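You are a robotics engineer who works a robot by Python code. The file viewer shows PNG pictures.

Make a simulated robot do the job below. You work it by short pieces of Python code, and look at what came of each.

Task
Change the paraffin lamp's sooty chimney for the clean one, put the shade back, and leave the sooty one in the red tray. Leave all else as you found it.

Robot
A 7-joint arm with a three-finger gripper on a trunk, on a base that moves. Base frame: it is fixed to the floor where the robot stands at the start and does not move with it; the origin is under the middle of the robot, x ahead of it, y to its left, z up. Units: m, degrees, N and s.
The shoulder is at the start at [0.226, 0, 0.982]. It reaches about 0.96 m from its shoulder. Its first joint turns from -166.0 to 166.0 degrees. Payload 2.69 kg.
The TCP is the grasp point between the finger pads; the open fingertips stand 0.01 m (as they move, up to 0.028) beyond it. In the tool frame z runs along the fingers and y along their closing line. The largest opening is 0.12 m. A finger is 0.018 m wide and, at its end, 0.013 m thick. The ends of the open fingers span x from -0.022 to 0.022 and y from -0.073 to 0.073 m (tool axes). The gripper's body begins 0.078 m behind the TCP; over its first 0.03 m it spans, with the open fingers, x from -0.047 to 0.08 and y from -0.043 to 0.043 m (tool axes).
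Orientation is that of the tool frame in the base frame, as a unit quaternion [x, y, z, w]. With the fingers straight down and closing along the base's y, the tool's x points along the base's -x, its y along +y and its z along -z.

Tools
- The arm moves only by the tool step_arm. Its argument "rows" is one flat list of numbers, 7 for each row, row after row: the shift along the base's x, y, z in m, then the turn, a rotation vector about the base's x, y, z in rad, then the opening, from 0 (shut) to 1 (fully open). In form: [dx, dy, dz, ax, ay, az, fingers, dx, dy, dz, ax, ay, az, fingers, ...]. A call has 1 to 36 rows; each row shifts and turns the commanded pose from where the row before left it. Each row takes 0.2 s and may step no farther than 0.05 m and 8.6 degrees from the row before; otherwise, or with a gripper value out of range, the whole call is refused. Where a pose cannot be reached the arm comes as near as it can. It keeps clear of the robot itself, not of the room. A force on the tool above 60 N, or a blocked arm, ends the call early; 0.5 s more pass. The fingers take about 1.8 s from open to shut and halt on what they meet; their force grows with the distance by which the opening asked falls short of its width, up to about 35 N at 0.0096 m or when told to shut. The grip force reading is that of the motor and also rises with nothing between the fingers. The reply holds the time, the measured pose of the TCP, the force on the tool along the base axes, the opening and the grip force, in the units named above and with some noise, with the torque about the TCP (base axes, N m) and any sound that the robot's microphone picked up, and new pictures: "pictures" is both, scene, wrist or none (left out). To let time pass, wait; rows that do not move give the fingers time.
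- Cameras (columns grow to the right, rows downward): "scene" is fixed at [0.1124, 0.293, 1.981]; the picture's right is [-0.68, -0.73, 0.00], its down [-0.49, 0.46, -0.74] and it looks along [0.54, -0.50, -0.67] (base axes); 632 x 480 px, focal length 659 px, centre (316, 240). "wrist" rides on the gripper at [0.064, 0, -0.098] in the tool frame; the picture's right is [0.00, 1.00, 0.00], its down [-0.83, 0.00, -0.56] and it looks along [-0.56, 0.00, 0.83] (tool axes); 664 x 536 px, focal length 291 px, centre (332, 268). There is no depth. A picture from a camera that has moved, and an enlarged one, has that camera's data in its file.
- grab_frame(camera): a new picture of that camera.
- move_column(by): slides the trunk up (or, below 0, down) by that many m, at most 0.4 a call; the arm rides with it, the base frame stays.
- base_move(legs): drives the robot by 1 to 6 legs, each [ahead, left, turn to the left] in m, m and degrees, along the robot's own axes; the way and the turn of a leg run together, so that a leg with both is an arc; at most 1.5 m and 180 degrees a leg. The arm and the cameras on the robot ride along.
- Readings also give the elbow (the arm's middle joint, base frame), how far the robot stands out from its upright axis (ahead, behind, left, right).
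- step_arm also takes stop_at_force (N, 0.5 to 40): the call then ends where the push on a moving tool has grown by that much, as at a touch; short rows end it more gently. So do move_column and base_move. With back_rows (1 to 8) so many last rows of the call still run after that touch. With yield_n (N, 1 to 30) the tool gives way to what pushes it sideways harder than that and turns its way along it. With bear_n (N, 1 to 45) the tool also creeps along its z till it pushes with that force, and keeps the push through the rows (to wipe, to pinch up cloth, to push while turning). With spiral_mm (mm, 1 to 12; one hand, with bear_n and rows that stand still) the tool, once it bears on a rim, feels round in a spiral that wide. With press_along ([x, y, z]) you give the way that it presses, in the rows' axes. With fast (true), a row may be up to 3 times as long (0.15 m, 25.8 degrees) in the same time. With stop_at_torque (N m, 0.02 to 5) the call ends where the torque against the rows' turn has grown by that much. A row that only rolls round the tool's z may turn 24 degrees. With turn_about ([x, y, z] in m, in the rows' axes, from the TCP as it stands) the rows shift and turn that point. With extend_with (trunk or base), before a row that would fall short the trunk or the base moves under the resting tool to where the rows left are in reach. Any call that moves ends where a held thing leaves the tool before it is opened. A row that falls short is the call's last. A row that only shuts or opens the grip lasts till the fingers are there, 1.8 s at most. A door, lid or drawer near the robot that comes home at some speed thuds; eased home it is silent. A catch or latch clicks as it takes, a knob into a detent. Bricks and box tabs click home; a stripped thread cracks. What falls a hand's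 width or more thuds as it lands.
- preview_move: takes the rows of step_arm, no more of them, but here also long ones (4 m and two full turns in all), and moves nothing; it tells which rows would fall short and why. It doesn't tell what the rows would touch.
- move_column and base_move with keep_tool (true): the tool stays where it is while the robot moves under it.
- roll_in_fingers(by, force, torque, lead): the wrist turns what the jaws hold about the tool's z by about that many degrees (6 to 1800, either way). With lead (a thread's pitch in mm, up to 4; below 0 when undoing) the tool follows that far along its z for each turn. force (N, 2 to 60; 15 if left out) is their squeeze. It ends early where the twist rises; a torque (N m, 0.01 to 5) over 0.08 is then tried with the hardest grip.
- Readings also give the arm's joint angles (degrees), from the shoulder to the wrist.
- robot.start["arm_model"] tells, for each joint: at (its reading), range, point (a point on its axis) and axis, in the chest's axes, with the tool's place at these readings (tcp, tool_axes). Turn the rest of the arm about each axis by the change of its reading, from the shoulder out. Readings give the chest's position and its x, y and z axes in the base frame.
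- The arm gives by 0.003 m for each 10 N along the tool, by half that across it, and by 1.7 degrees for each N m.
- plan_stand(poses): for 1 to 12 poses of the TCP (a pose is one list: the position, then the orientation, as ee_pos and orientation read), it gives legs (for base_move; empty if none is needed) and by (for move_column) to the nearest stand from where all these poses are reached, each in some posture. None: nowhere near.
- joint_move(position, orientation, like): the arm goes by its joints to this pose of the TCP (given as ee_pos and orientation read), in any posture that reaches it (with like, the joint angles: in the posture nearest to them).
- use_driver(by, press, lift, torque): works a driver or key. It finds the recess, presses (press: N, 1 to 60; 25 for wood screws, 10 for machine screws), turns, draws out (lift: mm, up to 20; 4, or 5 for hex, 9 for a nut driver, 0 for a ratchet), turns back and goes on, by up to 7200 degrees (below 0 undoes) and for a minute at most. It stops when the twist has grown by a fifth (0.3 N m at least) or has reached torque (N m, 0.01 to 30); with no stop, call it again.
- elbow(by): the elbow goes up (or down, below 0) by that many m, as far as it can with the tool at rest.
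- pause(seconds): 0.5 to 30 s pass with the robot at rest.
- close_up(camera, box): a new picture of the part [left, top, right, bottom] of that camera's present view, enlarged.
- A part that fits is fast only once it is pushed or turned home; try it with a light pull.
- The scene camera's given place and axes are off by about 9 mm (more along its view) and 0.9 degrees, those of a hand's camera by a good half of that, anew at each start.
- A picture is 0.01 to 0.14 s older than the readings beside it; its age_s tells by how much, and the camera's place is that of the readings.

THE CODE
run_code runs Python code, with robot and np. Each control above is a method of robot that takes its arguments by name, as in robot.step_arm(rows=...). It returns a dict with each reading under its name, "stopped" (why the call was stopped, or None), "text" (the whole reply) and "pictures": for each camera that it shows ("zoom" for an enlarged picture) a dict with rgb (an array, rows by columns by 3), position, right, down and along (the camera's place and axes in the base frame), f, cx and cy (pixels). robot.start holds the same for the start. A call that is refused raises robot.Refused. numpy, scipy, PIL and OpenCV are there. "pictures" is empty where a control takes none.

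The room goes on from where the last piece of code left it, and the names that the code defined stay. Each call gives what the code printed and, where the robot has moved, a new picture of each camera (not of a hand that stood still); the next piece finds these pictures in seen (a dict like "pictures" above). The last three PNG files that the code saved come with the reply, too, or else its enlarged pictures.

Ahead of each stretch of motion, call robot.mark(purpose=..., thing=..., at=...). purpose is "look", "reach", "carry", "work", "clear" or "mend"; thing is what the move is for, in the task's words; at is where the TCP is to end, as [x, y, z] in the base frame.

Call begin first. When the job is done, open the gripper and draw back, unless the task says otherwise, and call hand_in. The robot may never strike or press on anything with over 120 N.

Request:
begin()

```text
The code runs in /workdir/runs/start0.
time: 0.0
ee_pos: [0.2333, -0.3152, 1.0007]
orientation: [-0.001, 1.0, 0.0, 0.0]
wrist_force: [0.1, 0.3, 0.5]
torque: [0.01, 0.01, -0.02]
grip_width: 0.1197
grip_force: 0.1
joint angles: [23.9, 104.2, 53.3, 123.2, 56.1, 110.5, 21.9]
elbow: [0.5286, -0.1655, 1.0938]
trunk travel left (down, up): [-0.559, 0.054]
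robot x, y, heading: [-0.0024, -0.0009, 0.1]
stands out: [0.596, 0.306, 0.306, 0.397]
chest position: [0.1261, 0.0002, 0.9821]
chest axes: [[1.0, 0.0, 0.0], [0.0, 1.0, 0.0], [0.0, 0.0, 1.0]]
at 0 s; pictures: scene, wrist
```

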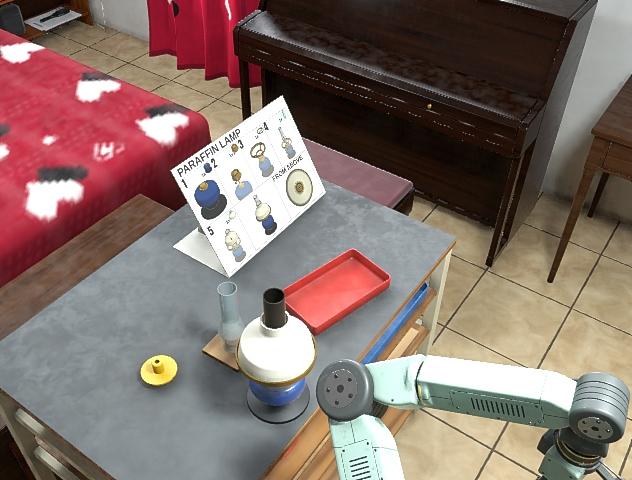

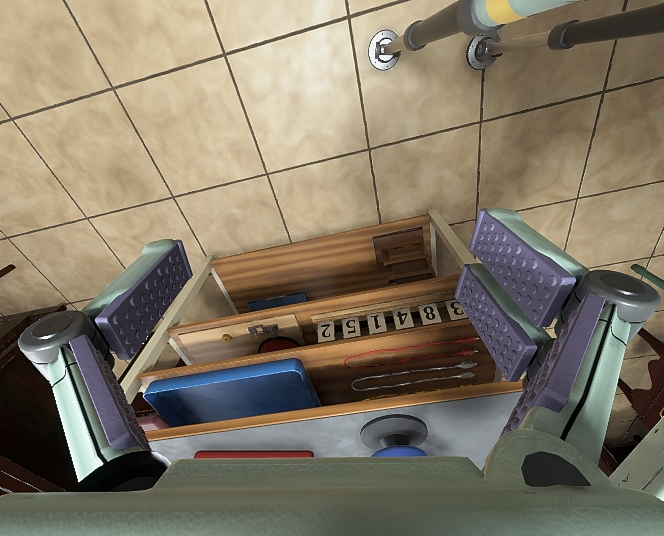

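```python
from PIL import Image
print(robot.start.keys())
print(robot.start['arm_model'])
for k,v in robot.start['pictures'].items():
    print(k,{a:b for a,b in v.items() if a!='rgb'})
z1=robot.close_up(camera='scene',box=[160,85,340,285])
z2=robot.close_up(camera='scene',box=[190,270,340,430])
z3=robot.close_up(camera='scene',box=[120,230,420,440])
```

```text
dict_keys(['stopped', 'text', 'time', 'ee_pos', 'orientation', 'wrist_force', 'torque', 'grip_width', 'grip_force', 'joint angles', 'elbow', 'trunk travel left (down, up)', 'robot x, y, heading', 'stands out', 'chest position', 'chest axes', 'pictures', 'arm_model'])
{'at': [23.95, 104.16, 53.31, 123.2, 56.14, 110.52, 21.87], 'range': [[-164.0, 164.0], [-66.0, 124.0], [-147.0, 147.0], [2.0, 147.0], [-164.0, 164.0], [-115.0, 115.0], [-172.0, 172.0]], 'point': [[0.1, 0.0, 0.1], [0.1, 0.0, 0.0], [0.1957, -0.0425, 0.0264], [0.4028, -0.1654, 0.1085], [0.32, -0.2302, 0.1674], [0.1071, -0.3154, 0.2532], [0.1071, -0.3154, 0.1832]], 'axis': [[0.0, 0.0, -1.0], [-0.4059, -0.9139, 0.0], [0.8861, -0.3936, 0.2447], [-0.0632, -0.6257, -0.7775], [-0.8693, -0.3481, 0.3508], [0.3718, -0.9283, 0.0002], [-0.0002, -0.0003, -1.0]], 'slides': [False, False, False, False, False, False, False], 'tcp': [0.1071, -0.3155, 0.0178], 'tool_axes': [[-1.0, 0.0008, 0.0002], [0.0008, 1.0, -0.0003], [-0.0002, -0.0003, -1.0]]}
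scene {'position': array([0.1124, 0.293 , 1.981 ]), 'right': array([-0.6792, -0.734 ,  0.    ]), 'down': array([-0.4928,  0.456 , -0.7411]), 'along': array([ 0.5439, -0.5033, -0.6714]), 'f': 659.4, 'cx': 316.0, 'cy': 240.0, 'age_s': 0.057}
wrist {'position': array([ 0.1681, -0.3162,  1.0967]), 'right': array([-3.5e-03,  1.0e+00,  5.0e-04]), 'down': array([0.8315, 0.0027, 0.5555]), 'along': array([ 0.5555,  0.0023, -0.8315]), 'f': 291.4, 'cx': 332.0, 'cy': 268.0, 'age_s': 0.042}
at 0 s; pictures: 002_zoom.png, 003_zoom.png, 004_zoom.png
```

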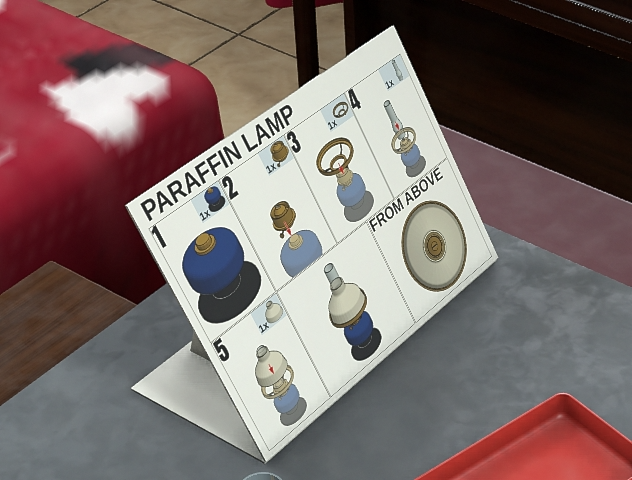

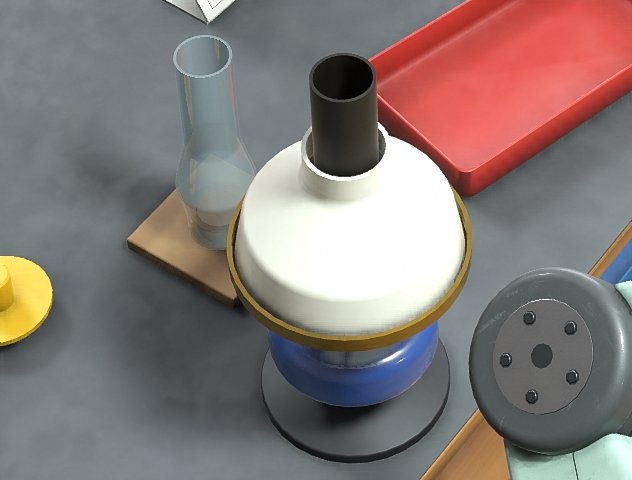

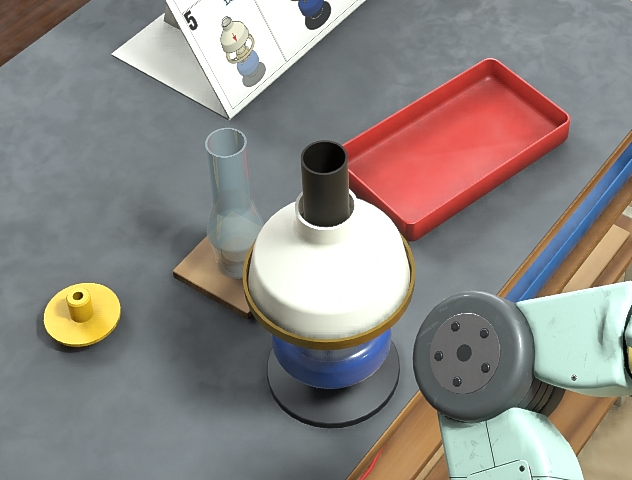

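```python
z1=robot.close_up(camera='scene',box=[220,100,320,200])
z2=robot.close_up(camera='scene',box=[205,180,305,270])
z3=robot.close_up(camera='scene',box=[190,275,290,375])
```

```text
at 0 s; pictures: 005_zoom.png, 006_zoom.png, 007_zoom.png
```

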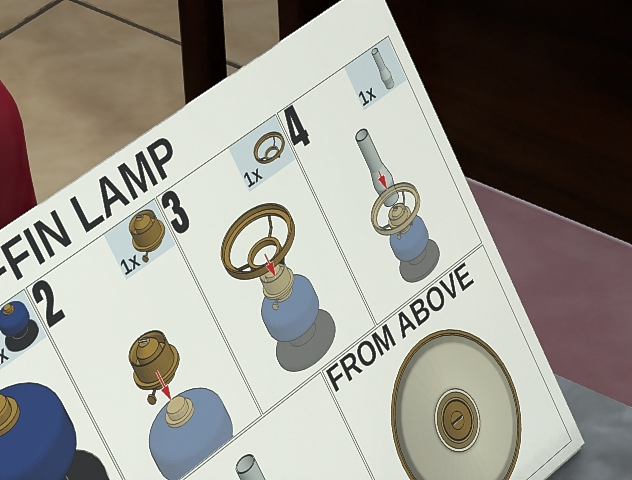

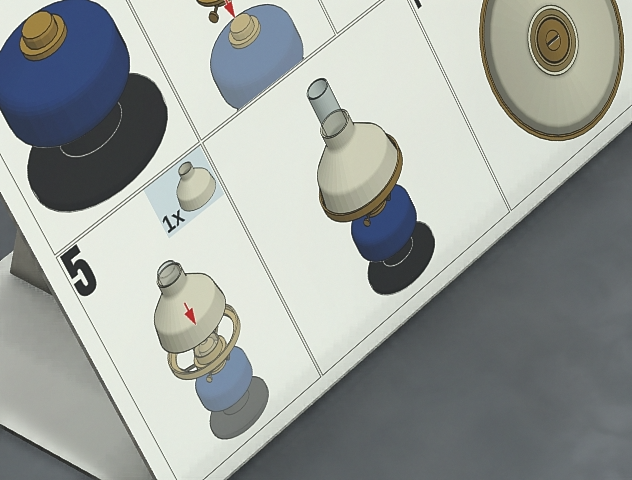

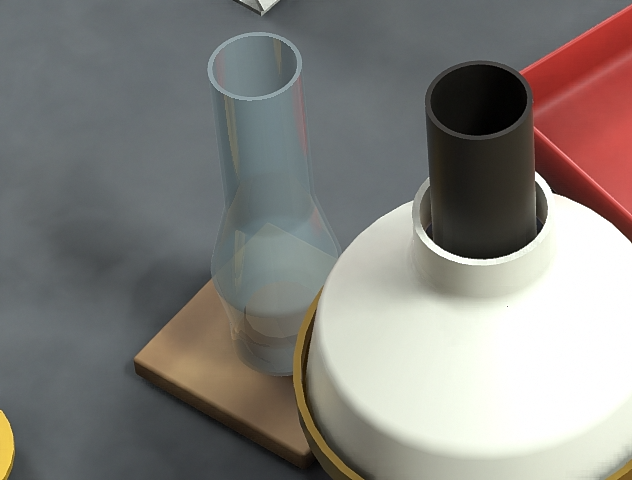

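```python
def ray(p,u,v):
    d=p['along']+p['right']*(u-p['cx'])/p['f']+p['down']*(v-p['cy'])/p['f']
    return np.array(p['position']),d/np.linalg.norm(d)
def onz(p,u,v,z):
    o,d=ray(p,u,v); return o+d*(z-o[2])/d[2]
def proj(p,X):
    X=np.atleast_2d(X)-p['position']
    z=X@p['along']
    return np.c_[p['cx']+p['f']*(X@p['right'])/z,p['cy']+p['f']*(X@p['down'])/z]
def tri(*rays):
    A=np.zeros((3,3));b=np.zeros(3)
    for o,d in rays:
        M=np.eye(3)-np.outer(d,d);A+=M;b+=M@o
    X=np.linalg.solve(A,b)
    return X,[np.linalg.norm(np.cross(X-o,d)) for o,d in rays]
S0=robot.start['pictures']['scene'];W0=robot.start['pictures']['wrist']
w1=robot.close_up(camera='wrist',box=[340,385,450,470])['pictures']['zoom']
w2=robot.close_up(camera='wrist',box=[130,370,330,480])['pictures']['zoom']
s1=robot.close_up(camera='scene',box=[220,325,340,430])['pictures']['zoom']
for p in (w1,w2,s1): print({a:b for a,b in p.items() if a!='rgb'},p['rgb'].shape)
```

```text
{'position': array([ 0.1681, -0.3162,  1.0967]), 'right': array([-3.5e-03,  1.0e+00,  5.0e-04]), 'down': array([0.8315, 0.0027, 0.5555]), 'along': array([ 0.5555,  0.0023, -0.8315]), 'f': 1759.1, 'cx': -48.3, 'cy': -694.8, 'age_s': 0.042} (536, 664, 3)
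{'position': array([ 0.1681, -0.3162,  1.0967]), 'right': array([-3.5e-03,  1.0e+00,  5.0e-04]), 'down': array([0.8315, 0.0027, 0.5555]), 'along': array([ 0.5555,  0.0023, -0.8315]), 'f': 967.5, 'cx': 670.6, 'cy': -253.2, 'age_s': 0.042} (536, 664, 3)
{'position': array([0.1124, 0.293 , 1.981 ]), 'right': array([-0.6792, -0.734 ,  0.    ]), 'down': array([-0.4928,  0.456 , -0.7411]), 'along': array([ 0.5439, -0.5033, -0.6714]), 'f': 3014.4, 'cx': 480.6, 'cy': -388.6, 'age_s': 0.057} (480, 632, 3)
at 0 s; pictures: 008_zoom.png, 009_zoom.png, 010_zoom.png
```

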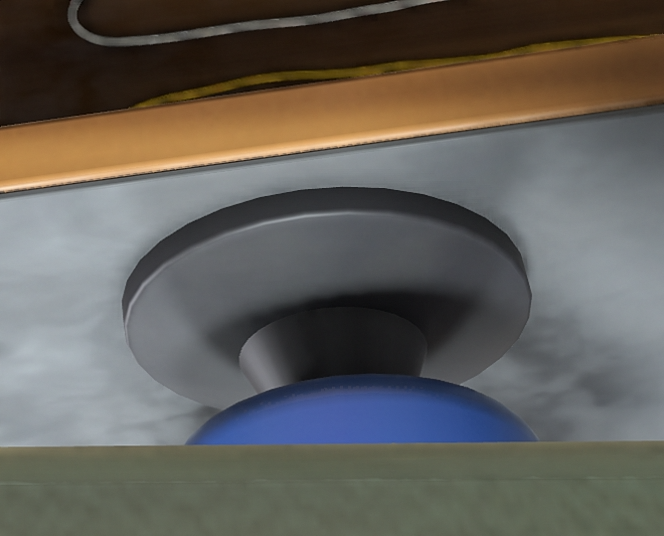

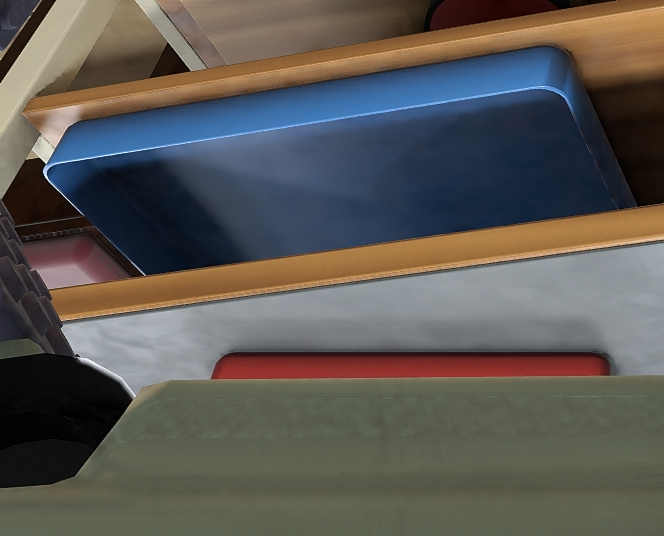

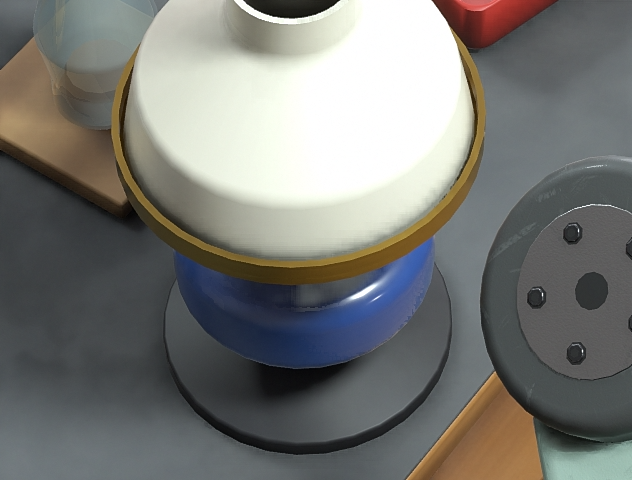

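```python
from scipy.optimize import least_squares
def circ_res(p,pts,c,r):
    out=[]
    th=np.linspace(0,2*np.pi,721)
    P=proj(p,np.c_[c[0]+r*np.cos(th),c[1]+r*np.sin(th),np.full_like(th,c[2])])
    cen=P.mean(0)
    for q in pts:
        q=np.array(q,float)
        a=P[:-1];b=P[1:];ab=b-a
        t=np.clip(((q-a)*ab).sum(1)/(ab*ab).sum(1),0,1)
        N=a+ab*t[:,None];d=np.linalg.norm(N-q,axis=1);i=d.argmin()
        out.append(d[i]*np.sign(np.linalg.norm(q-cen)-np.linalg.norm(N[i]-cen)))
    return np.array(out)
pw=[(335,210),(250,221),(200,243),(160,272),(130,312),(128,350),(150,380),(200,405),(470,380),(510,350),(531,305),(520,268),(480,238),(420,218)]
ps=[(165,325),(172,360),(200,398),(250,430),(305,442),(360,435),(410,405),(440,365),(451,320),(443,280),(172,290)]
r=least_squares(lambda x:np.r_[circ_res(w1,pw,x[:3],x[3]),circ_res(s1,ps,x[:3],x[3])],[0.7,-0.2,0.75,0.07])
print(r.x,np.round(r.fun,1))
# tray near bottom edge
for z in (r.x[2]-0.008,):
    print(onz(w2,215,358,z),onz(w2,610,358,z))
    print('edge',onz(w2,65,322,z),onz(w2,660,243,z))
    for n,uv in dict(c1=(456,238),c2=(262,478),c3=(0,342),c4=(0,392),c5=(110,478),c6=(185,207),yel=(159,372),cardA=(173,246),cardB=(229,277),cardC=(326,192)).items():
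        print(n,onz(S0,*uv,z))
s2=robot.close_up(camera='scene',box=[222,275,327,355])['pictures']['zoom']
s3=robot.close_up(camera='scene',box=[222,315,327,395])['pictures']['zoom']
s4=robot.close_up(camera='scene',box=[270,240,400,340])['pictures']['zoom']
```

```text
[ 0.75643131 -0.19467424  0.80751795  0.06449454] [  6.    6.6   1.8  -3.2  -5.2  -2.4  -0.4  -0.8   0.9   3.1   6.4   8.5
   6.2   5.2   2.5  -3.3 -11.8 -14.3 -11.5  -7.3  -5.   -1.5   3.4   6.9
   6.2]
[ 0.83713854 -0.60478444  0.79951795] [ 0.83653912 -0.35245387  0.79951795]
edge [ 0.79145242 -0.68477002  0.79951795] [ 0.70199215 -0.32015331  0.79951795]
c1 [ 0.82075874 -0.87324372  0.79951795]
c2 [ 0.64300153 -0.05759185  0.79951795]
c3 [1.30458623 0.17123043 0.79951795]
c4 [1.17262305 0.22785944 0.79951795]
c5 [0.84001935 0.15532199 0.79951795]
c6 [ 1.42274701 -0.41535565  0.79951795]
yel [ 0.9871954  -0.04894692  0.79951795]
cardA [ 1.30880673 -0.29931083  0.79951795]
cardB [ 1.11636793 -0.33813826  0.79951795]
cardC [ 1.20207256 -0.75486844  0.79951795]
at 0 s; pictures: 011_zoom.png, 012_zoom.png, 013_zoom.png
```

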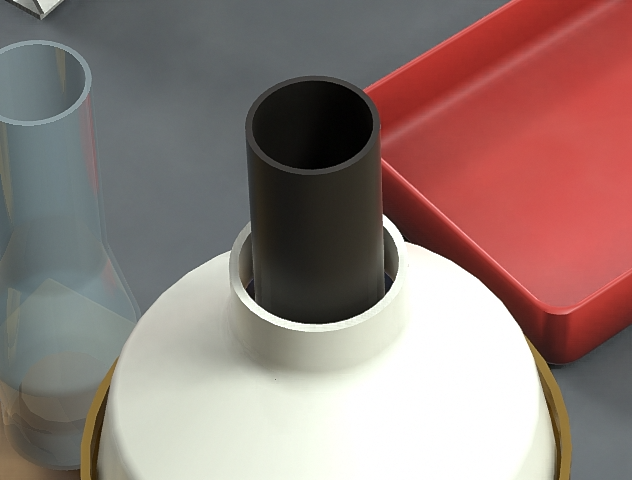

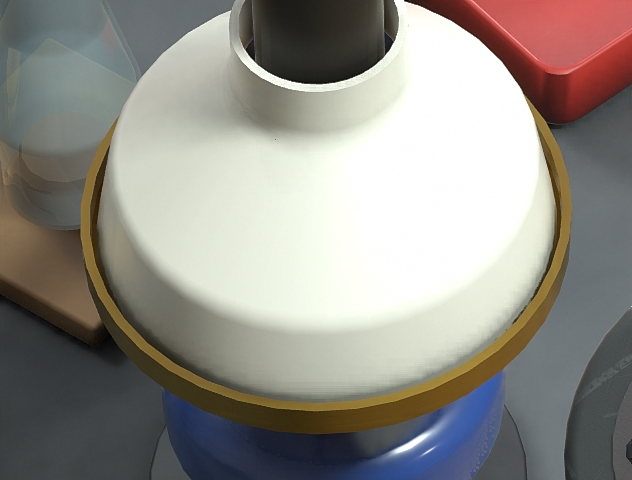

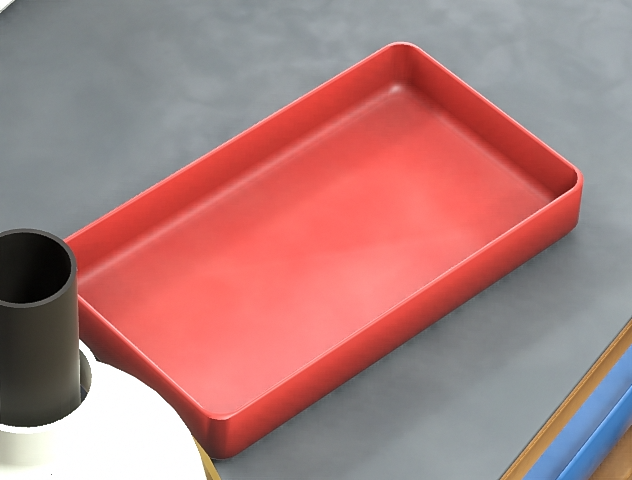

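```python
def fitz(p,pts,z,x0=None):
    P=np.array([onz(p,*q,z) for q in pts])
    c=P.mean(0)
    r=least_squares(lambda x:circ_res(p,pts,[x[0],x[1],z],x[2]),[c[0],c[1],np.linalg.norm(P-c,axis=1).mean()])
    return r.x,np.abs(r.fun).max()
base=fitz(s1,ps,0.8075);print('base',base)
ax=base[0][:2]
def fitaxis(p,pts,ax,z0):
    best=None
    for z in np.arange(z0-0.15,z0+0.15,0.002):
        P=np.array([onz(p,*q,z) for q in pts])[:,:2]
        A=np.c_[2*P,np.ones(len(P))];s=np.linalg.lstsq(A,(P**2).sum(1),rcond=None)[0]
        R=np.sqrt(s[2]+s[0]**2+s[1]**2);d=np.linalg.norm(s[:2]-ax)
        if best is None or d<best[0]: best=(d,z,s[:2],R)
    return best
top_s=[(246,125),(262,91),(313,75),(360,90),(380,124),(362,158),(314,174),(265,158)]
neck_s=[(229,270),(237,238),(250,310),(280,327),(318,332),(360,324),(392,302),(406,265),(398,232)]
ring_s=[(80,232),(92,165),(92,290),(130,347),(200,393),(320,412),(440,385),(520,328),(562,262),(571,212),(558,148)]
print('top',fitaxis(s2,top_s,ax,1.15))
print('neck',fitaxis(s2,neck_s,ax,1.1))
print('ring',fitaxis(s3,ring_s,ax,1.0))
sh_s=[(108,180),(130,250),(200,305),(320,327),(440,295),(510,235),(535,165)]
print('shoulder',fitaxis(s3,sh_s,ax,1.0))
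zc=z3['pictures']['zoom']
ctop=[(208,68),(222,42),(256,32),(288,41),(302,64),(290,88),(254,101),(222,92)]
cbot=[(232,340),(240,358),(258,371),(280,375)]
for z in (0.98,1.0,1.02,1.04): print(z,fitz(zc,ctop,z))
print('board',[onz(zc,*q,0.81) for q in [(135,358),(305,455),(268,224)]])
print('cbot',[onz(zc,*q,0.81) for q in cbot])
print('tray bottom',[onz(s4,*q,0.80) for q in [(220,462),(583,228)]])
print('tray top',[onz(s4,*q,0.828) for q in [(220,423),(590,178),(402,37),(45,255)]])
```

```text
base (array([ 0.76121759, -0.19992315,  0.06555382]), np.float64(3.1758804690833737))
top (np.float64(0.0034357893526783395), np.float64(1.1119999999999939), array([ 0.7584802 , -0.20199954]), np.float64(0.02010353531190517))
neck (np.float64(0.0023227794416840054), np.float64(1.048), array([ 0.75958796, -0.20157833]), np.float64(0.02765670806929485))
ring (np.float64(0.0007242892916985417), np.float64(0.9560000000000001), array([ 0.76103536, -0.20062414]), np.float64(0.0799447524908184))
shoulder (np.float64(0.0008791723526043514), np.float64(0.9840000000000001), array([ 0.76150773, -0.20075307]), np.float64(0.06900036268842101))
0.98 (array([ 0.93798179, -0.21822578,  0.02054111]), np.float64(1.651780275310246))
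1.0 (array([ 0.92148665, -0.20801148,  0.0201307 ]), np.float64(1.6517802708296145))
1.02 (array([ 0.90499151, -0.19779717,  0.01972029]), np.float64(1.651780272412213))
1.04 (array([ 0.88849637, -0.18758287,  0.01930987]), np.float64(1.6517802744488108))
board [array([ 0.96589817, -0.15052363,  0.81      ]), array([ 0.86827032, -0.17466132,  0.81      ]), array([ 0.98920758, -0.24570379,  0.81      ])]
cbot [array([ 0.94376147, -0.19005986,  0.81      ]), array([ 0.93269123, -0.18640982,  0.81      ]), array([ 0.92091821, -0.18795895,  0.81      ]), array([ 0.91213368, -0.1940313 ,  0.81      ])]
tray bottom [array([ 0.82895617, -0.36694098,  0.8       ]), array([ 0.81556286, -0.60893143,  0.8       ])]
tray top [array([ 0.82934654, -0.3673399 ,  0.828     ]), array([ 0.82032146, -0.61627719,  0.828     ]), array([ 0.96030788, -0.62094324,  0.828     ]), array([ 0.96839676, -0.37703799,  0.828     ])]
at 0 s; pictures: none, as the robot has not moved
```

```python
from scipy.spatial.transform import Rotation as Rot
Q0=[0,1,0,0]
def quat(yaw): return list((Rot.from_euler('z',yaw,degrees=True)*Rot.from_quat(Q0)).as_quat())
pts=[(0.758,-0.198,1.054),(0.758,-0.198,1.26),(0.79,0.0,1.2),(0.79,0.0,0.905),(0.895,-0.47,0.975),(0.895,-0.47,1.1),(0.925,-0.21,0.98),(0.925,-0.21,1.17)]
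r=robot.plan_stand(poses=[list(p)+Q0 for p in pts]);print(r['text'])
AM=robot.start['arm_model']
def fk(q):
    R=np.eye(3);t=np.zeros(3);pts=[]
    for i in range(7):
        a=np.array(AM['axis'][i]);p=np.array(AM['point'][i])
        pts.append(R@p+t)
        Ri=Rot.from_rotvec(a/np.linalg.norm(a)*np.radians(q[i]-AM['at'][i])).as_matrix()
        t=t+R@(p-Ri@p);R=R@Ri
    return R@np.array(AM['tcp'])+t,R@np.array(AM['tool_axes']).T,np.array(pts)
rng=np.array(AM['range'])
def ik(P,Rm,q0):
    def f(q):
        p,R,_=fk(q);return np.r_[(p-P)*1000,Rot.from_matrix(R@Rm.T).as_rotvec()*200,(q-q0)*0.003]
    r=least_squares(f,np.clip(q0,rng[:,0]+2.1,rng[:,1]-2.1),bounds=(rng[:,0]+2,rng[:,1]-2));return r.x,np.linalg.norm(r.fun[:6])
for bx,by,bz in [(0.15,-0.05,0.05),(0.18,-0.1,0.05),(0.2,-0.1,0.0),(0.2,-0.1,0.05),(0.22,0,0.05)]:
    print(bx,by,bz);q=np.array(AM['at'])
    for p in pts:
        q,e=ik(np.array(p)-np.array([0.126+bx,by,0.982+bz]),Rot.from_quat(Q0).as_matrix(),q)
        print('  ',p,np.round(q),round(e,1),np.round(fk(q)[2][3]+np.array([0.126+bx,by,0.982+bz]),2))
```

```text
legs: None
by: None
0.15 -0.05 0.05
   (0.758, -0.198, 1.054) [-34. 104.  60. 107.  66. 113.  98.] 0.0 [0.68 0.12 1.14]
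   (0.758, -0.198, 1.26) [-38. 122.  50.  86.  54. 113. 108.] 48.7 [0.62 0.11 1.24]
   (0.79, 0.0, 1.2) [-65. 122.  57.  89.  54. 113. 137.] 19.2 [0.53 0.2  1.24]
   (0.79, 0.0, 0.905) [-68. 103.  80. 118.  74.  92. 128.] 0.0 [0.54 0.26 1.12]
   (0.895, -0.47, 0.975) [ 15. 106.  89.  46.  79. 102. 118.] 0.0 [ 0.7  -0.18  1.13]
   (0.895, -0.47, 1.1) [ 33. 115.  89.  11.  86. 113. 135.] 6.7 [ 0.63 -0.26  1.18]
   (0.925, -0.21, 0.98) [-24. 102.  77.  79.  80. 105. 123.] 0.0 [0.71 0.06 1.12]
   (0.925, -0.21, 1.17) [-18. 122.  78.  56.  68. 113. 133.] 12.3 [0.67 0.01 1.23]
0.18 -0.1 0.05
   (0.758, -0.198, 1.054) [-44. 103.  57. 115.  62. 113.  99.] 0.0 [0.68 0.12 1.13]
   (0.758, -0.198, 1.26) [-49. 122.  46.  92.  49. 113. 110.] 46.7 [0.62 0.1  1.24]
   (0.79, 0.0, 1.2) [-75. 122.  55.  92.  52. 113. 143.] 18.3 [0.51 0.18 1.24]
   (0.79, 0.0, 0.905) [-78. 103.  79. 122.  74.  92. 134.] 0.0 [0.52 0.23 1.12]
   (0.895, -0.47, 0.975) [  2. 108.  88.  67.  74.  99. 109.] 0.0 [ 0.75 -0.15  1.14]
   (0.895, -0.47, 1.1) [ 10. 117.  85.  49.  72. 111. 117.] 0.0 [ 0.72 -0.19  1.2 ]
   (0.925, -0.21, 0.98) [-35. 106.  79.  89.  74. 101. 122.] 0.0 [0.71 0.07 1.14]
   (0.925, -0.21, 1.17) [-29. 122.  73.  67.  64. 113. 131.] 10.0 [0.68 0.02 1.23]
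0.2 -0.1 0.0
   (0.758, -0.198, 1.054) [-46. 111.  53. 112.  54. 113. 100.] 0.0 [0.68 0.12 1.13]
   (0.758, -0.198, 1.26) [-50. 122.  40.  90.  47. 113. 108.] 71.1 [0.63 0.11 1.2 ]
   (0.79, 0.0, 1.2) [-78. 122.  48.  91.  50. 113. 142.] 42.3 [0.51 0.18 1.19]
   (0.79, 0.0, 0.905) [-80. 106.  72. 122.  67.  96. 134.] 0.0 [0.52 0.23 1.09]
   (0.895, -0.47, 0.975) [  2. 112.  86.  67.  71. 102. 108.] 0.0 [ 0.76 -0.15  1.12]
   (0.895, -0.47, 1.1) [ 11. 122.  86.  46.  68. 113. 117.] 4.0 [ 0.72 -0.19  1.17]
   (0.925, -0.21, 0.98) [-36. 110.  75.  89.  69. 104. 121.] 0.0 [0.72 0.07 1.12]
   (0.925, -0.21, 1.17) [-33. 122.  65.  70.  64. 113. 128.] 33.7 [0.69 0.03 1.19]
0.2 -0.1 0.05
   (0.758, -0.198, 1.054) [-44. 103.  55. 118.  60. 113.  96.] 0.0 [0.69 0.12 1.13]
   (0.758, -0.198, 1.26) [-50. 122.  44.  95.  46. 113. 108.] 45.9 [0.63 0.11 1.24]
   (0.79, 0.0, 1.2) [-78. 122.  53.  95.  50. 113. 142.] 17.4 [0.52 0.18 1.24]
   (0.79, 0.0, 0.905) [-80. 103.  78. 125.  73.  92. 133.] 0.0 [0.52 0.24 1.12]
   (0.895, -0.47, 0.975) [  0. 109.  87.  72.  73.  98. 106.] 0.0 [ 0.77 -0.14  1.15]
   (0.895, -0.47, 1.1) [  7. 118.  84.  56.  69. 110. 112.] 0.0 [ 0.74 -0.17  1.2 ]
   (0.925, -0.21, 0.98) [-37. 106.  78.  94.  73. 101. 120.] 0.0 [0.72 0.08 1.14]
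   (0.925, -0.21, 1.17) [-32. 122.  71.  72.  63. 113. 128.] 9.0 [0.7  0.03 1.23]
0.22 0 0.05
   (0.758, -0.198, 1.054) [-27. 103.  57. 114.  62. 113.  83.] 0.0 [0.77 0.13 1.13]
   (0.758, -0.198, 1.26) [-32. 122.  46.  92.  49. 113.  94.] 46.9 [0.71 0.13 1.24]
   (0.79, 0.0, 1.2) [-66. 122.  49. 100.  46. 113. 123.] 15.8 [0.59 0.26 1.24]
   (0.79, 0.0, 0.905) [-68. 103.  77. 131.  71.  91. 115.] 0.0 [0.61 0.31 1.12]
   (0.895, -0.47, 0.975) [ 18. 106.  88.  54.  78. 101. 106.] 0.0 [ 0.76 -0.14  1.13]
   (0.895, -0.47, 1.1) [ 32. 116.  90.  26.  78. 113. 120.] 0.0 [ 0.7  -0.2   1.19]
   (0.925, -0.21, 0.98) [-24. 104.  77.  91.  75. 103. 109.] 0.0 [0.78 0.11 1.13]
   (0.925, -0.21, 1.17) [-19. 122.  72.  69.  64. 113. 118.] 9.6 [0.74 0.06 1.23]
at 0 s; pictures: scene, wrist
```

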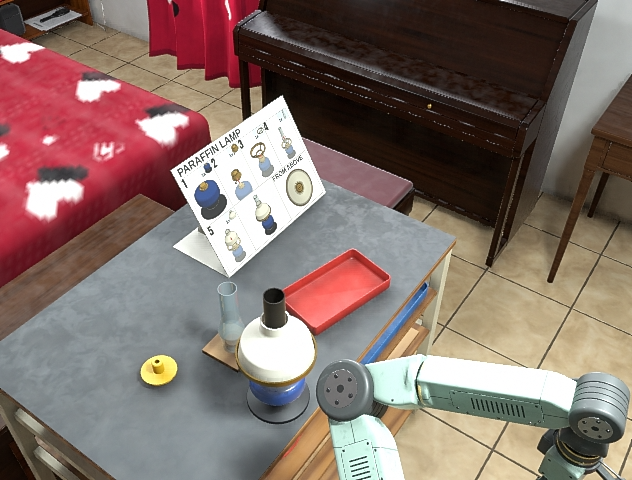

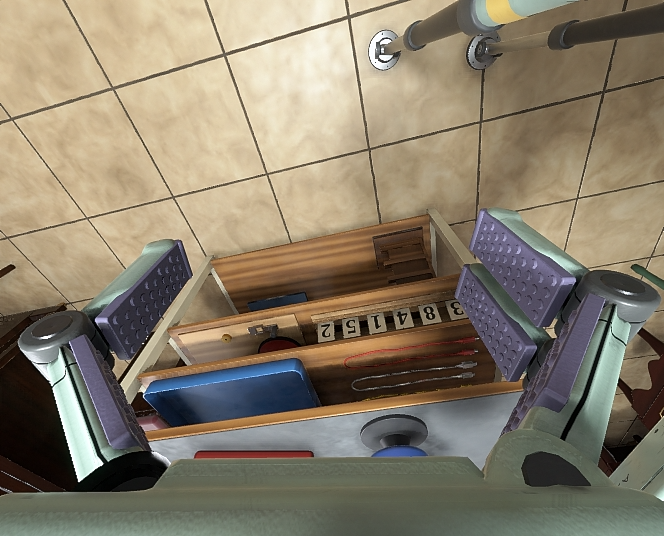

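```python
def Rt(psi,phi):
    ps_,ph=np.radians(psi),np.radians(phi)
    h=np.array([np.cos(ps_),np.sin(ps_),0]);up=np.array([0,0,1.])
    z=h*np.sin(ph)-up*np.cos(ph);x=h*np.cos(ph)+up*np.sin(ph);y=np.cross(z,x)
    return Rot.from_matrix(np.c_[x,y,z])
pts=[(0.75,-0.195,1.054),(0.75,-0.195,1.25),(0.78,0.0,1.22),(0.78,0.0,0.905),(0.885,-0.45,0.975),(0.885,-0.45,1.1),(0.925,-0.21,0.98),(0.925,-0.21,1.17)]
for psi,phi,bz in [(-35,33,0),(-35,33,0.05),(-35,40,0),(-25,36,0),(-45,36,0),(-35,36,0.05)]:
    print(psi,phi,bz);q=np.array([-20,104,60,100,60,90,-40.])
    for p in pts:
        q,e=ik(np.array(p)-np.array([0.126,0,0.982+bz]),Rt(psi,phi).as_matrix(),q)
        print('  ',p,np.round(q),round(e,1),np.round(fk(q)[2][3]+np.array([0.126,0,0.982+bz]),2))
r=robot.plan_stand(poses=[list(p)+list(Rt(-35,35).as_quat()) for p in pts]);print(r['text'])
f1=robot.close_up(camera='wrist',box=[10,220,230,400])['pictures']['zoom']
f2=robot.close_up(camera='wrist',box=[430,195,664,395])['pictures']['zoom']
```

```text
-35 33 0
   (0.75, -0.195, 1.054) [-38. 108.  63. 101.  85.  84. -34.] 0.0 [0.51 0.18 1.11]
   (0.75, -0.195, 1.25) [-24. 122.  52.  67.  82. 103. -22.] 0.0 [0.51 0.09 1.19]
   (0.78, 0.0, 1.22) [-43. 112.  44.  70.  82. 106.  -5.] 0.0 [0.48 0.2  1.14]
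   (0.78, 0.0, 0.905) [-58.  79.  63. 110.  99.  87. -12.] 0.0 [0.44 0.29 0.93]
   (0.885, -0.45, 0.975) [ 13. 100.  71.  43. 109.  79. -20.] 0.0 [ 0.56 -0.11  1.05]
   (0.885, -0.45, 1.1) [ 30. 111.  39.  11. 140.  84.  -3.] 11.0 [ 0.5  -0.18  1.14]
   (0.925, -0.21, 0.98) [ 11. 108.  94.   4.  74.  89.  20.] 53.4 [ 0.56 -0.1   1.09]
   (0.925, -0.21, 1.17) [  1. 122.  85.  20.  77.  89.   9.] 0.0 [ 0.53 -0.04  1.18]
-35 33 0.05
   (0.75, -0.195, 1.054) [-39. 104.  67. 106.  89.  81. -37.] 0.0 [0.51 0.19 1.13]
   (0.75, -0.195, 1.25) [-31. 120.  57.  78.  78.  95. -25.] 0.0 [0.5  0.13 1.23]
   (0.78, 0.0, 1.22) [-50. 110.  50.  80.  78.  98.  -7.] 0.0 [0.46 0.23 1.17]
   (0.78, 0.0, 0.905) [-63.  81.  73. 112. 100.  77. -12.] 0.0 [0.42 0.3  0.98]
   (0.885, -0.45, 0.975) [ 10.  97.  77.  49. 107.  74. -24.] 0.0 [ 0.57 -0.09  1.08]
   (0.885, -0.45, 1.1) [ 23. 109.  74.  22. 104.  81. -10.] 0.0 [ 0.52 -0.16  1.16]
   (0.925, -0.21, 0.98) [-21.  92.  70.  71. 102.  78. -14.] 0.0 [0.57 0.1  1.06]
   (0.925, -0.21, 1.17) [ -9. 111.  64.  43.  95.  90.  -2.] 0.0 [0.56 0.02 1.17]
-35 40 0
   (0.75, -0.195, 1.054) [-41. 105.  62. 107.  91.  79. -37.] 0.0 [0.51 0.2  1.09]
   (0.75, -0.195, 1.25) [-31. 122.  53.  76.  80.  93. -24.] 0.0 [0.49 0.13 1.19]
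   (0.78, 0.0, 1.22) [-49. 111.  45.  77.  79.  97.  -6.] 0.0 [0.46 0.23 1.13]
   (0.78, 0.0, 0.905) [-63.  79.  66. 114.  99.  77. -12.] 0.0 [0.41 0.3  0.93]
   (0.885, -0.45, 0.975) [  7.  98.  73.  56. 111.  73. -28.] 0.0 [ 0.57 -0.07  1.04]
   (0.885, -0.45, 1.1) [ 18. 110.  70.  31. 107.  79. -15.] 0.0 [ 0.53 -0.13  1.12]
   (0.925, -0.21, 0.98) [-23.  92.  65.  75. 105.  76. -15.] 0.0 [0.57 0.11 1.01]
   (0.925, -0.21, 1.17) [-10. 112.  59.  44.  98.  87.  -3.] 0.0 [0.55 0.03 1.13]
-25 36 0
   (0.75, -0.195, 1.054) [-38. 110.  65. 105.  90.  83. -47.] 0.0 [0.51 0.18 1.12]
   (0.75, -0.195, 1.25) [-25. 122.  52.  72.  88. 103. -33.] 0.0 [0.5  0.1  1.19]
   (0.78, 0.0, 1.22) [-45. 111.  43.  77.  87. 104. -16.] 0.0 [0.48 0.21 1.14]
   (0.78, 0.0, 0.905) [-59.  78.  64. 115. 106.  86. -24.] 0.0 [0.43 0.29 0.92]
   (0.885, -0.45, 0.975) [ 13.  99.  71.  48. 116.  80. -34.] 0.0 [ 0.56 -0.11  1.05]
   (0.885, -0.45, 1.1) [ 32. 111.  46.  11. 139.  83. -14.] 4.4 [ 0.49 -0.19  1.13]
   (0.925, -0.21, 0.98) [ 13. 109. 103.   4.  70.  87.   8.] 65.1 [ 0.55 -0.11  1.09]
   (0.925, -0.21, 1.17) [ -8. 122.  82.  38.  81.  84. -10.] 0.0 [0.53 0.01 1.18]
-45 36 0
   (0.75, -0.195, 1.054) [-39. 104.  61. 102.  84.  82. -23.] 0.0 [0.51 0.2  1.08]
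   (0.75, -0.195, 1.25) [-28. 122.  53.  69.  75.  97. -12.] 0.0 [0.5  0.11 1.19]
   (0.78, 0.0, 1.22) [-46. 113.  46.  69.  74. 101.   6.] 0.0 [0.47 0.21 1.14]
   (0.78, 0.0, 0.905) [-61.  80.  65. 108.  92.  81.   1.] 0.0 [0.43 0.3  0.93]
   (0.885, -0.45, 0.975) [  9.  99.  72.  47. 102.  74. -12.] 0.0 [ 0.57 -0.09  1.05]
   (0.885, -0.45, 1.1) [ 28. 111.  41.  11. 131.  82.   8.] 4.8 [ 0.5  -0.17  1.13]
   (0.925, -0.21, 0.98) [  8. 108.  90.   4.  70.  88.  32.] 53.4 [ 0.56 -0.08  1.09]
   (0.925, -0.21, 1.17) [ -3. 122.  85.  24.  68.  86.  18.] 0.0 [ 0.53 -0.02  1.17]
-35 36 0.05
   (0.75, -0.195, 1.054) [-41. 103.  66. 109.  92.  79. -38.] 0.0 [0.51 0.2  1.13]
   (0.75, -0.195, 1.25) [-32. 119.  55.  82.  79.  93. -27.] 0.0 [0.5  0.14 1.22]
   (0.78, 0.0, 1.22) [-51. 108.  49.  83.  79.  96.  -8.] 0.0 [0.46 0.24 1.16]
   (0.78, 0.0, 0.905) [-64.  78.  72. 114. 101.  76. -12.] 0.0 [0.41 0.3  0.97]
   (0.885, -0.45, 0.975) [  7.  96.  76.  54. 110.  72. -27.] 0.0 [ 0.58 -0.08  1.08]
   (0.885, -0.45, 1.1) [ 17. 107.  72.  35. 105.  79. -16.] 0.0 [ 0.54 -0.13  1.15]
   (0.925, -0.21, 0.98) [-23.  91.  69.  75. 105.  75. -15.] 0.0 [0.57 0.11 1.05]
   (0.925, -0.21, 1.17) [-12. 109.  62.  49.  97.  87.  -5.] 0.0 [0.56 0.04 1.16]
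legs: [[0.15, -0.075, 0.0]]
by: 0.0
at 0 s; pictures: scene, wrist, 017_zoom.png, 018_zoom.png
```

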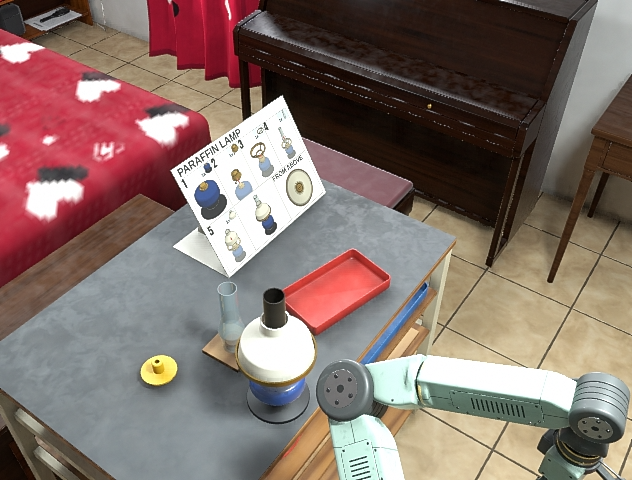

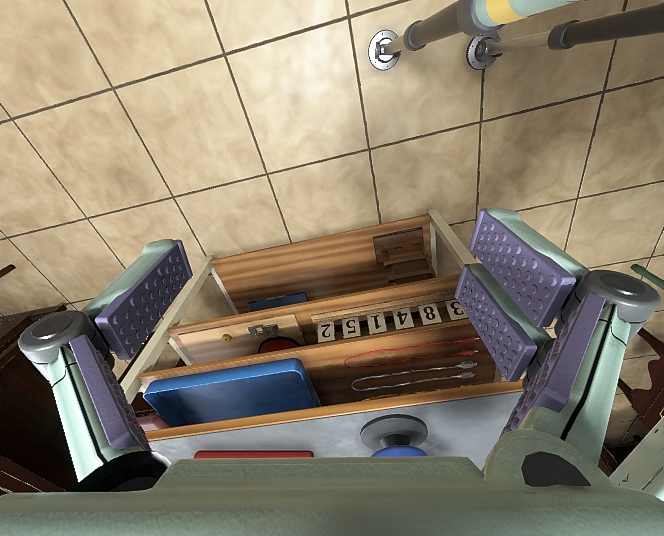

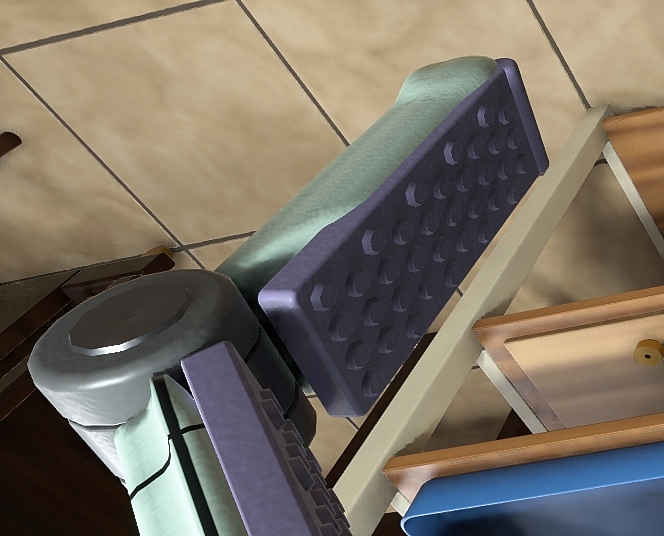

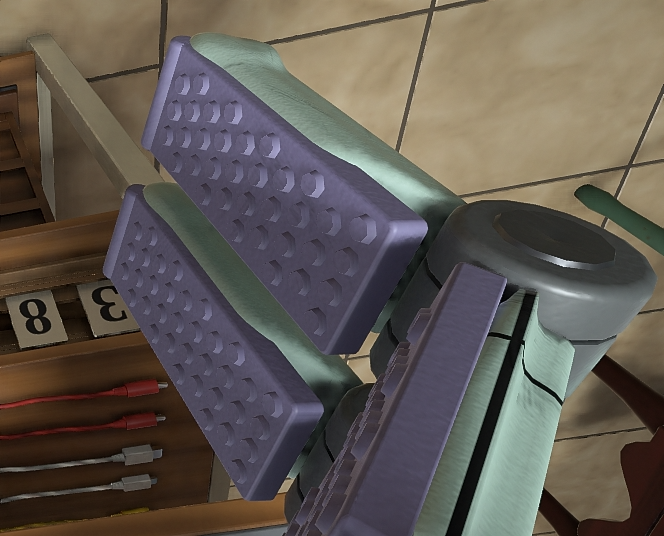

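```python
st=robot.start
def tool_of(r): return np.array(r['ee_pos']),Rot.from_quat(r['orientation'])
p0,R0=tool_of(st)
print('cam in tool',R0.inv().apply(W0['position']-p0),R0.inv().apply(W0['right']),R0.inv().apply(W0['down']),R0.inv().apply(W0['along']))
CP=np.array([0.064,0,-0.098]);a_=np.arcsin(0.5555)
CR=np.c_[[0,1,0],[-np.cos(a_),0,-np.sin(a_)],[-np.sin(a_),0,np.cos(a_)]]
def nrm(p,uv): return np.array([(uv[0]-p['cx'])/p['f'],(uv[1]-p['cy'])/p['f'],1.])
obs=[(f1,(509,62),-1,0.009,1),(f1,(548,170),-1,-0.009,1),(f1,(277,297),-1,0.009,0),(f1,(364,414),-1,-0.009,0),
(f2,(172,40),1,0.022,1),(f2,(143,146),1,0.004,1),(f2,(400,230),1,0.022,0),(f2,(326,352),1,0.004,0),
(f2,(128,187),1,-0.004,1),(f2,(104,274),1,-0.022,1),(f2,(298,405),1,-0.004,0),(f2,(248,499),1,-0.022,0)]
for p,uv,s,x,t in obs:
    d=CR@nrm(p,uv);X=CP+d*(s*0.0599)/d[1];print(s,x,t,np.round(X,4))
```

```text
cam in tool [ 0.06520187 -0.0008696  -0.096     ] [ 1.499995e-03  1.000005e+00 -5.000000e-04] [-0.83150374  0.001037   -0.5555    ] [-0.55550349  0.001189    0.8315    ]
-1 0.009 1 [ 0.0093 -0.0599  0.0031]
-1 -0.009 1 [-0.0088 -0.0599  0.0039]
-1 0.009 0 [ 0.0107 -0.0599 -0.0425]
-1 -0.009 0 [-0.0067 -0.0599 -0.0409]
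1 0.022 1 [0.0182 0.0599 0.0128]
1 0.004 1 [0.0002 0.0599 0.012 ]
1 0.022 0 [ 0.0197  0.0599 -0.0377]
1 0.004 0 [ 0.0028  0.0599 -0.0369]
1 -0.004 1 [-0.0082  0.0599  0.0128]
1 -0.022 1 [-0.0266  0.0599  0.012 ]
1 -0.004 0 [-0.0055  0.0599 -0.037 ]
1 -0.022 0 [-0.0227  0.0599 -0.0372]
at 0 s; pictures: none, as the robot has not moved
```

```python
def padres(x):
    c=CP+x[:3];R=Rot.from_rotvec(x[3:6]).as_matrix()@CR;out=[]
    for p,uv,s,xx,t in obs:
        cen={0.009:0,-0.009:0,0.022:0.013,0.004:0.013,-0.004:-0.013,-0.022:-0.013}[xx]
        X=np.array([cen+np.sign(xx-cen)*x[8],s*(0.0599+x[9]),x[6] if t else x[7]]);Y=R.T@(X-c)
        out+=list((Y[:2]/Y[2]-nrm(p,uv)[:2])*p['f']/2.5)
    return np.r_[out,x[:3]/0.004,x[3:6]/0.008,(x[6]-0.009)/0.001,(x[8]-0.0085)/0.001,x[9]/0.001]
r=least_squares(padres,[0,0,0,0,0,0,0.01,-0.038,0.0085,0]);print(np.round(r.x,4),np.round(r.fun,1))
print(np.sqrt(np.diag(np.linalg.inv(r.jac.T@r.jac))).round(4))
mount=r.x[:6].copy()
for bx,by,bz in [(0.12,-0.05,0),(0.15,-0.075,0)]:
    q=np.array([-20,104,60,100,60,90,-40.])
    for p in pts:
        off=np.array([0.126+bx,by,0.982+bz])
        q,e=ik(np.array(p)-off,Rt(-35,36).as_matrix(),q)
        print('  ',p,np.round(q),round(e,1),np.round(fk(q)[2][3]+off,2))
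```

```text
[ 0.001   0.0009 -0.0025 -0.0118  0.0175 -0.0004  0.0092 -0.0389  0.0088
  0.0019] [-0.6 -0.7 -3.  -2.4  4.4 -0.5 -2.2  2.8  1.2 -0.4  0.6 -1.2 -2.2 -2.7
 -0.3  1.5  1.5  0.   1.3 -1.4 -0.3  1.6 -0.3  2.4  0.3  0.2 -0.6 -1.5
  2.2 -0.   0.2  0.3  1.9]
[0.0006 0.0007 0.0014 0.0036 0.0039 0.0033 0.001  0.0011 0.0001 0.0005]
   (0.75, -0.195, 1.054) [-50. 101.  49. 125.  82.  91. -46.] 0.0 [0.59 0.2  1.07]
   (0.75, -0.195, 1.25) [-42. 120.  38.  93.  72. 104. -35.] 0.0 [0.58 0.13 1.19]
   (0.78, 0.0, 1.22) [-58. 105.  31.  92.  74. 110. -14.] 0.0 [0.54 0.23 1.11]
   (0.78, 0.0, 0.905) [-74.  67.  56. 131.  96.  95. -12.] 0.0 [0.47 0.27 0.86]
   (0.885, -0.45, 0.975) [ -5.  92.  65.  89. 115.  90. -44.] 0.0 [ 0.71 -0.05  1.01]
   (0.885, -0.45, 1.1) [  0. 104.  58.  75. 108.  96. -37.] 0.0 [ 0.69 -0.08  1.09]
   (0.925, -0.21, 0.98) [-33.  84.  55. 102. 107.  93. -25.] 0.0 [0.66 0.12 0.96]
   (0.925, -0.21, 1.17) [-25. 105.  45.  78.  98. 103. -19.] 0.0 [0.67 0.07 1.1 ]
   (0.75, -0.195, 1.054) [-53.  98.  44. 129.  79.  94. -46.] 0.0 [0.61 0.19 1.06]
   (0.75, -0.195, 1.25) [-46. 118.  33.  97.  69. 106. -37.] 0.0 [0.6  0.13 1.18]
   (0.78, 0.0, 1.22) [-62. 104.  28.  95.  72. 113. -14.] 0.0 [0.55 0.22 1.1 ]
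   (0.78, 0.0, 0.905) [-78.  63.  52. 134.  94. 100.  -9.] 0.0 [0.47 0.24 0.84]
   (0.885, -0.45, 0.975) [ -8.  89.  62.  98. 116.  95. -47.] 0.0 [ 0.74 -0.05  0.99]
   (0.885, -0.45, 1.1) [ -3. 101.  54.  84. 109. 101. -41.] 0.0 [ 0.73 -0.08  1.07]
   (0.925, -0.21, 0.98) [-36.  80.  51. 109. 108.  98. -26.] 0.0 [0.68 0.11 0.94]
   (0.925, -0.21, 1.17) [-28. 102.  40.  85.  98. 107. -22.] 0.0 [0.69 0.07 1.08]
at 0 s; pictures: none, as the robot has not moved
```

```python
def mkrows(p,R,wps,step=0.035,astep=7.5,ease=True):
    """wps: list of (pos,Rot,grip); straight pieces"""
    rows=[]
    for P,Rn,g in wps:
        P=np.array(P,float);rv=(Rn*R.inv()).as_rotvec()
        n=max(1,int(np.ceil(max(np.linalg.norm(P-p)/step,np.degrees(np.linalg.norm(rv))/astep))))
        for i in range(n): rows.append(list((P-p)/n)+list(rv/n)+[g])
        p,R=P,Rn
    return rows
def flat(rows): return [float(v) for r in rows for v in r]
RG=Rt(-35,36)
print(np.degrees((RG*R0.inv()).as_rotvec()))
wps=[((0.45,-0.27,1.13),Rot.from_rotvec((RG*R0.inv()).as_rotvec()*0.5)*R0,1),((0.70,-0.165,1.19),RG,1)]+[(p,RG,1) for p in [(0.755,-0.195,1.054),(0.755,-0.195,1.25),(0.78,0.0,1.22),(0.78,0.0,0.905),(0.755,-0.195,1.17),(0.885,-0.45,1.06),(0.885,-0.45,0.97),(0.885,-0.45,1.05),(0.925,-0.21,0.97),(0.925,-0.21,1.15),(0.755,-0.195,1.15)]]
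rows=mkrows(p0,R0,wps,step=1,astep=100)
print(len(rows));print(robot.preview_move(rows=flat(rows))['text'])
```

```text
[-45.13247552  14.18061127 138.81591232]
13
every row is in reach
at 0 s; pictures: scene, wrist
```

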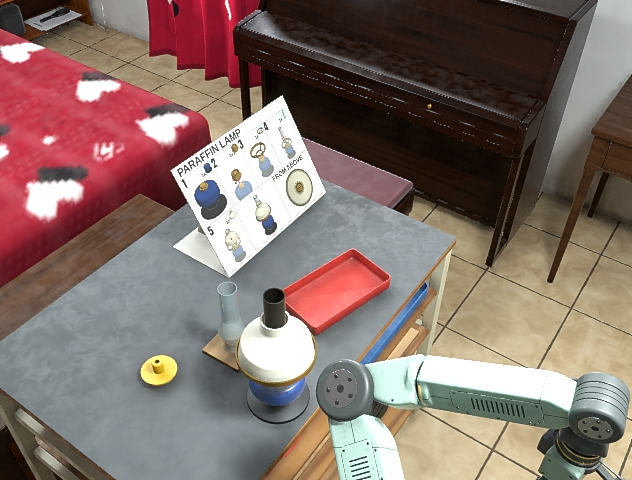

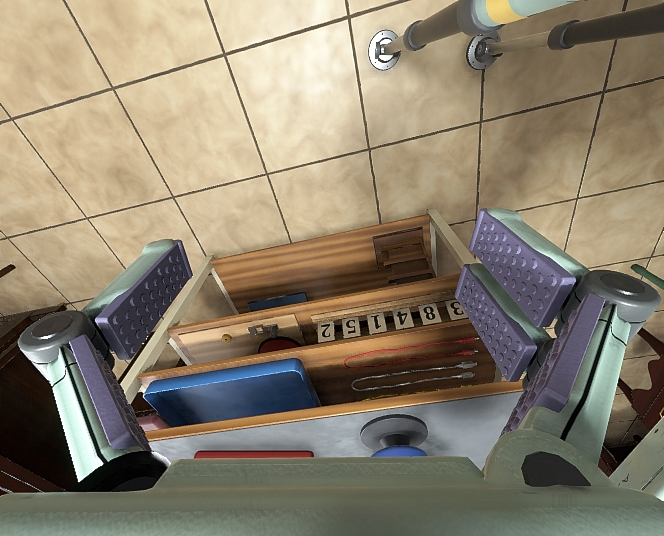

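```python
def curve(pts,rad=0.04):
    pts=[np.array(p,float) for p in pts];out=[pts[0]]
    rads=rad if hasattr(rad,'__len__') else [rad]*len(pts)
    for i in range(1,len(pts)-1):
        a,b,c=pts[i-1],pts[i],pts[i+1]
        la,lc=np.linalg.norm(a-b),np.linalg.norm(c-b)
        ra=min(rads[i-1],la*(1 if i==1 else .5));rc=min(rads[i-1],lc*(1 if i==len(pts)-2 else .5))
        A=b+(a-b)/la*ra;C=b+(c-b)/lc*rc
        for t in np.linspace(0,1,15): out.append((1-t)**2*A+2*t*(1-t)*b+t*t*C)
    out.append(pts[-1]);out=np.array(out)
    s=np.r_[0,np.cumsum(np.linalg.norm(np.diff(out,axis=0),axis=1))]
    return out,s
CMD=dict(p=p0.copy(),R=R0,g=1.0)
def plan(wps,R=None,g=None,step=0.035,rad=0.04,gspan=(0,1),rspan=(0,1)):
    R=CMD['R'] if R is None else R;g=CMD['g'] if g is None else g
    C,s=curve([CMD['p']]+list(wps),rad);rv=(R*CMD['R'].inv()).as_rotvec()
    for n in range(1,60):
        w=np.minimum(np.minimum(np.arange(n)+1,n-np.arange(n))/3,1.);u=np.r_[0,np.cumsum(w)]/w.sum()
        ur=np.clip((u-rspan[0])/(rspan[1]-rspan[0]),0,1)
        if np.diff(u).max()*s[-1]<=step and np.diff(ur).max()*np.degrees(np.linalg.norm(rv))<=8: break
    P=np.c_[[np.interp(u*s[-1],s,C[:,k]) for k in range(3)]].T
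    ug=np.clip((u-gspan[0])/(gspan[1]-gspan[0]),0,1)
    rows=[list(P[i+1]-P[i])+list(rv*(ur[i+1]-ur[i]))+[CMD['g']+(g-CMD['g'])*ug[i+1]] for i in range(n)]
    return rows,P[-1],R,g
LOG=[]
def brief(r):
    p,R=tool_of(r)
    print('t',r['time'],'pos',p,'err',np.round((p-CMD['p'])*1000,1),'rot err',np.round(np.degrees((R*CMD['R'].inv()).as_rotvec()),2),'F',r['wrist_force'],'T',r['torque'],'w',r['grip_width'],'gf',r['grip_force'],'stop',r['stopped'])
def go(wps,R=None,g=None,step=0.035,rad=0.04,gspan=(0,1),rspan=(0,1),still=0,full=False,**kw):
    rows,P,R,g=plan(wps,R,g,step,rad,gspan,rspan)
    rows+=[[0]*6+[g]]*still
    r=robot.step_arm(rows=flat(rows),**kw);LOG.append(r)
    CMD.update(p=P,R=R,g=g);brief(r)
    if full or r['stopped'] or 'sound' in r['text']: print(r['text'])
    if r['stopped']: CMD['p']=np.array(r['ee_pos'])
    return r
H=np.array([np.cos(np.radians(-35)),np.sin(np.radians(-35)),0]);L=np.array([-H[1],H[0],0]);UP=np.array([0,0,1.])
tgt=[0.672,-0.138,1.165]
robot.mark(purpose='reach',thing='shade',at=tgt)
r=go([(0.45,-0.26,1.13),tgt],R=RG,g=0.8,rad=0.2,full=True,pictures='both')
```

```text
t 4.7 pos [ 0.6716 -0.1385  1.1641] err [-0.4 -0.5 -0.9] rot err [0.16 0.18 0.04] F [-0.1, -0.9, -0.7] T [-0.02, -0.02, -0.03] w 0.0961 gf 0.1 stop None
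time: 4.7
ee_pos: [0.6716, -0.1385, 1.1641]
orientation: [0.908, -0.286, 0.293, 0.092]
wrist_force: [-0.1, -0.9, -0.7]
torque: [-0.02, -0.02, -0.03]
grip_width: 0.0961
grip_force: 0.1
joint angles: [-44.8, 110.6, 44.5, 103.0, 77.3, 96.7, -35.0]
elbow: [0.4789, 0.2144, 1.1329]
joints allow a turn about the tool's z of: [200.0, -140.0]
trunk travel left (down, up): [-0.559, 0.054]
robot x, y, heading: [-0.0024, -0.0009, 0.1]
stands out: [0.722, 0.306, 0.306, 0.306]
chest position: [0.1261, 0.0002, 0.9822]
chest axes: [[1.0, 0.0, 0.0], [0.0, 1.0, 0.0], [0.0, 0.0, 1.0]]
at 5 s; pictures: scene, wrist
```

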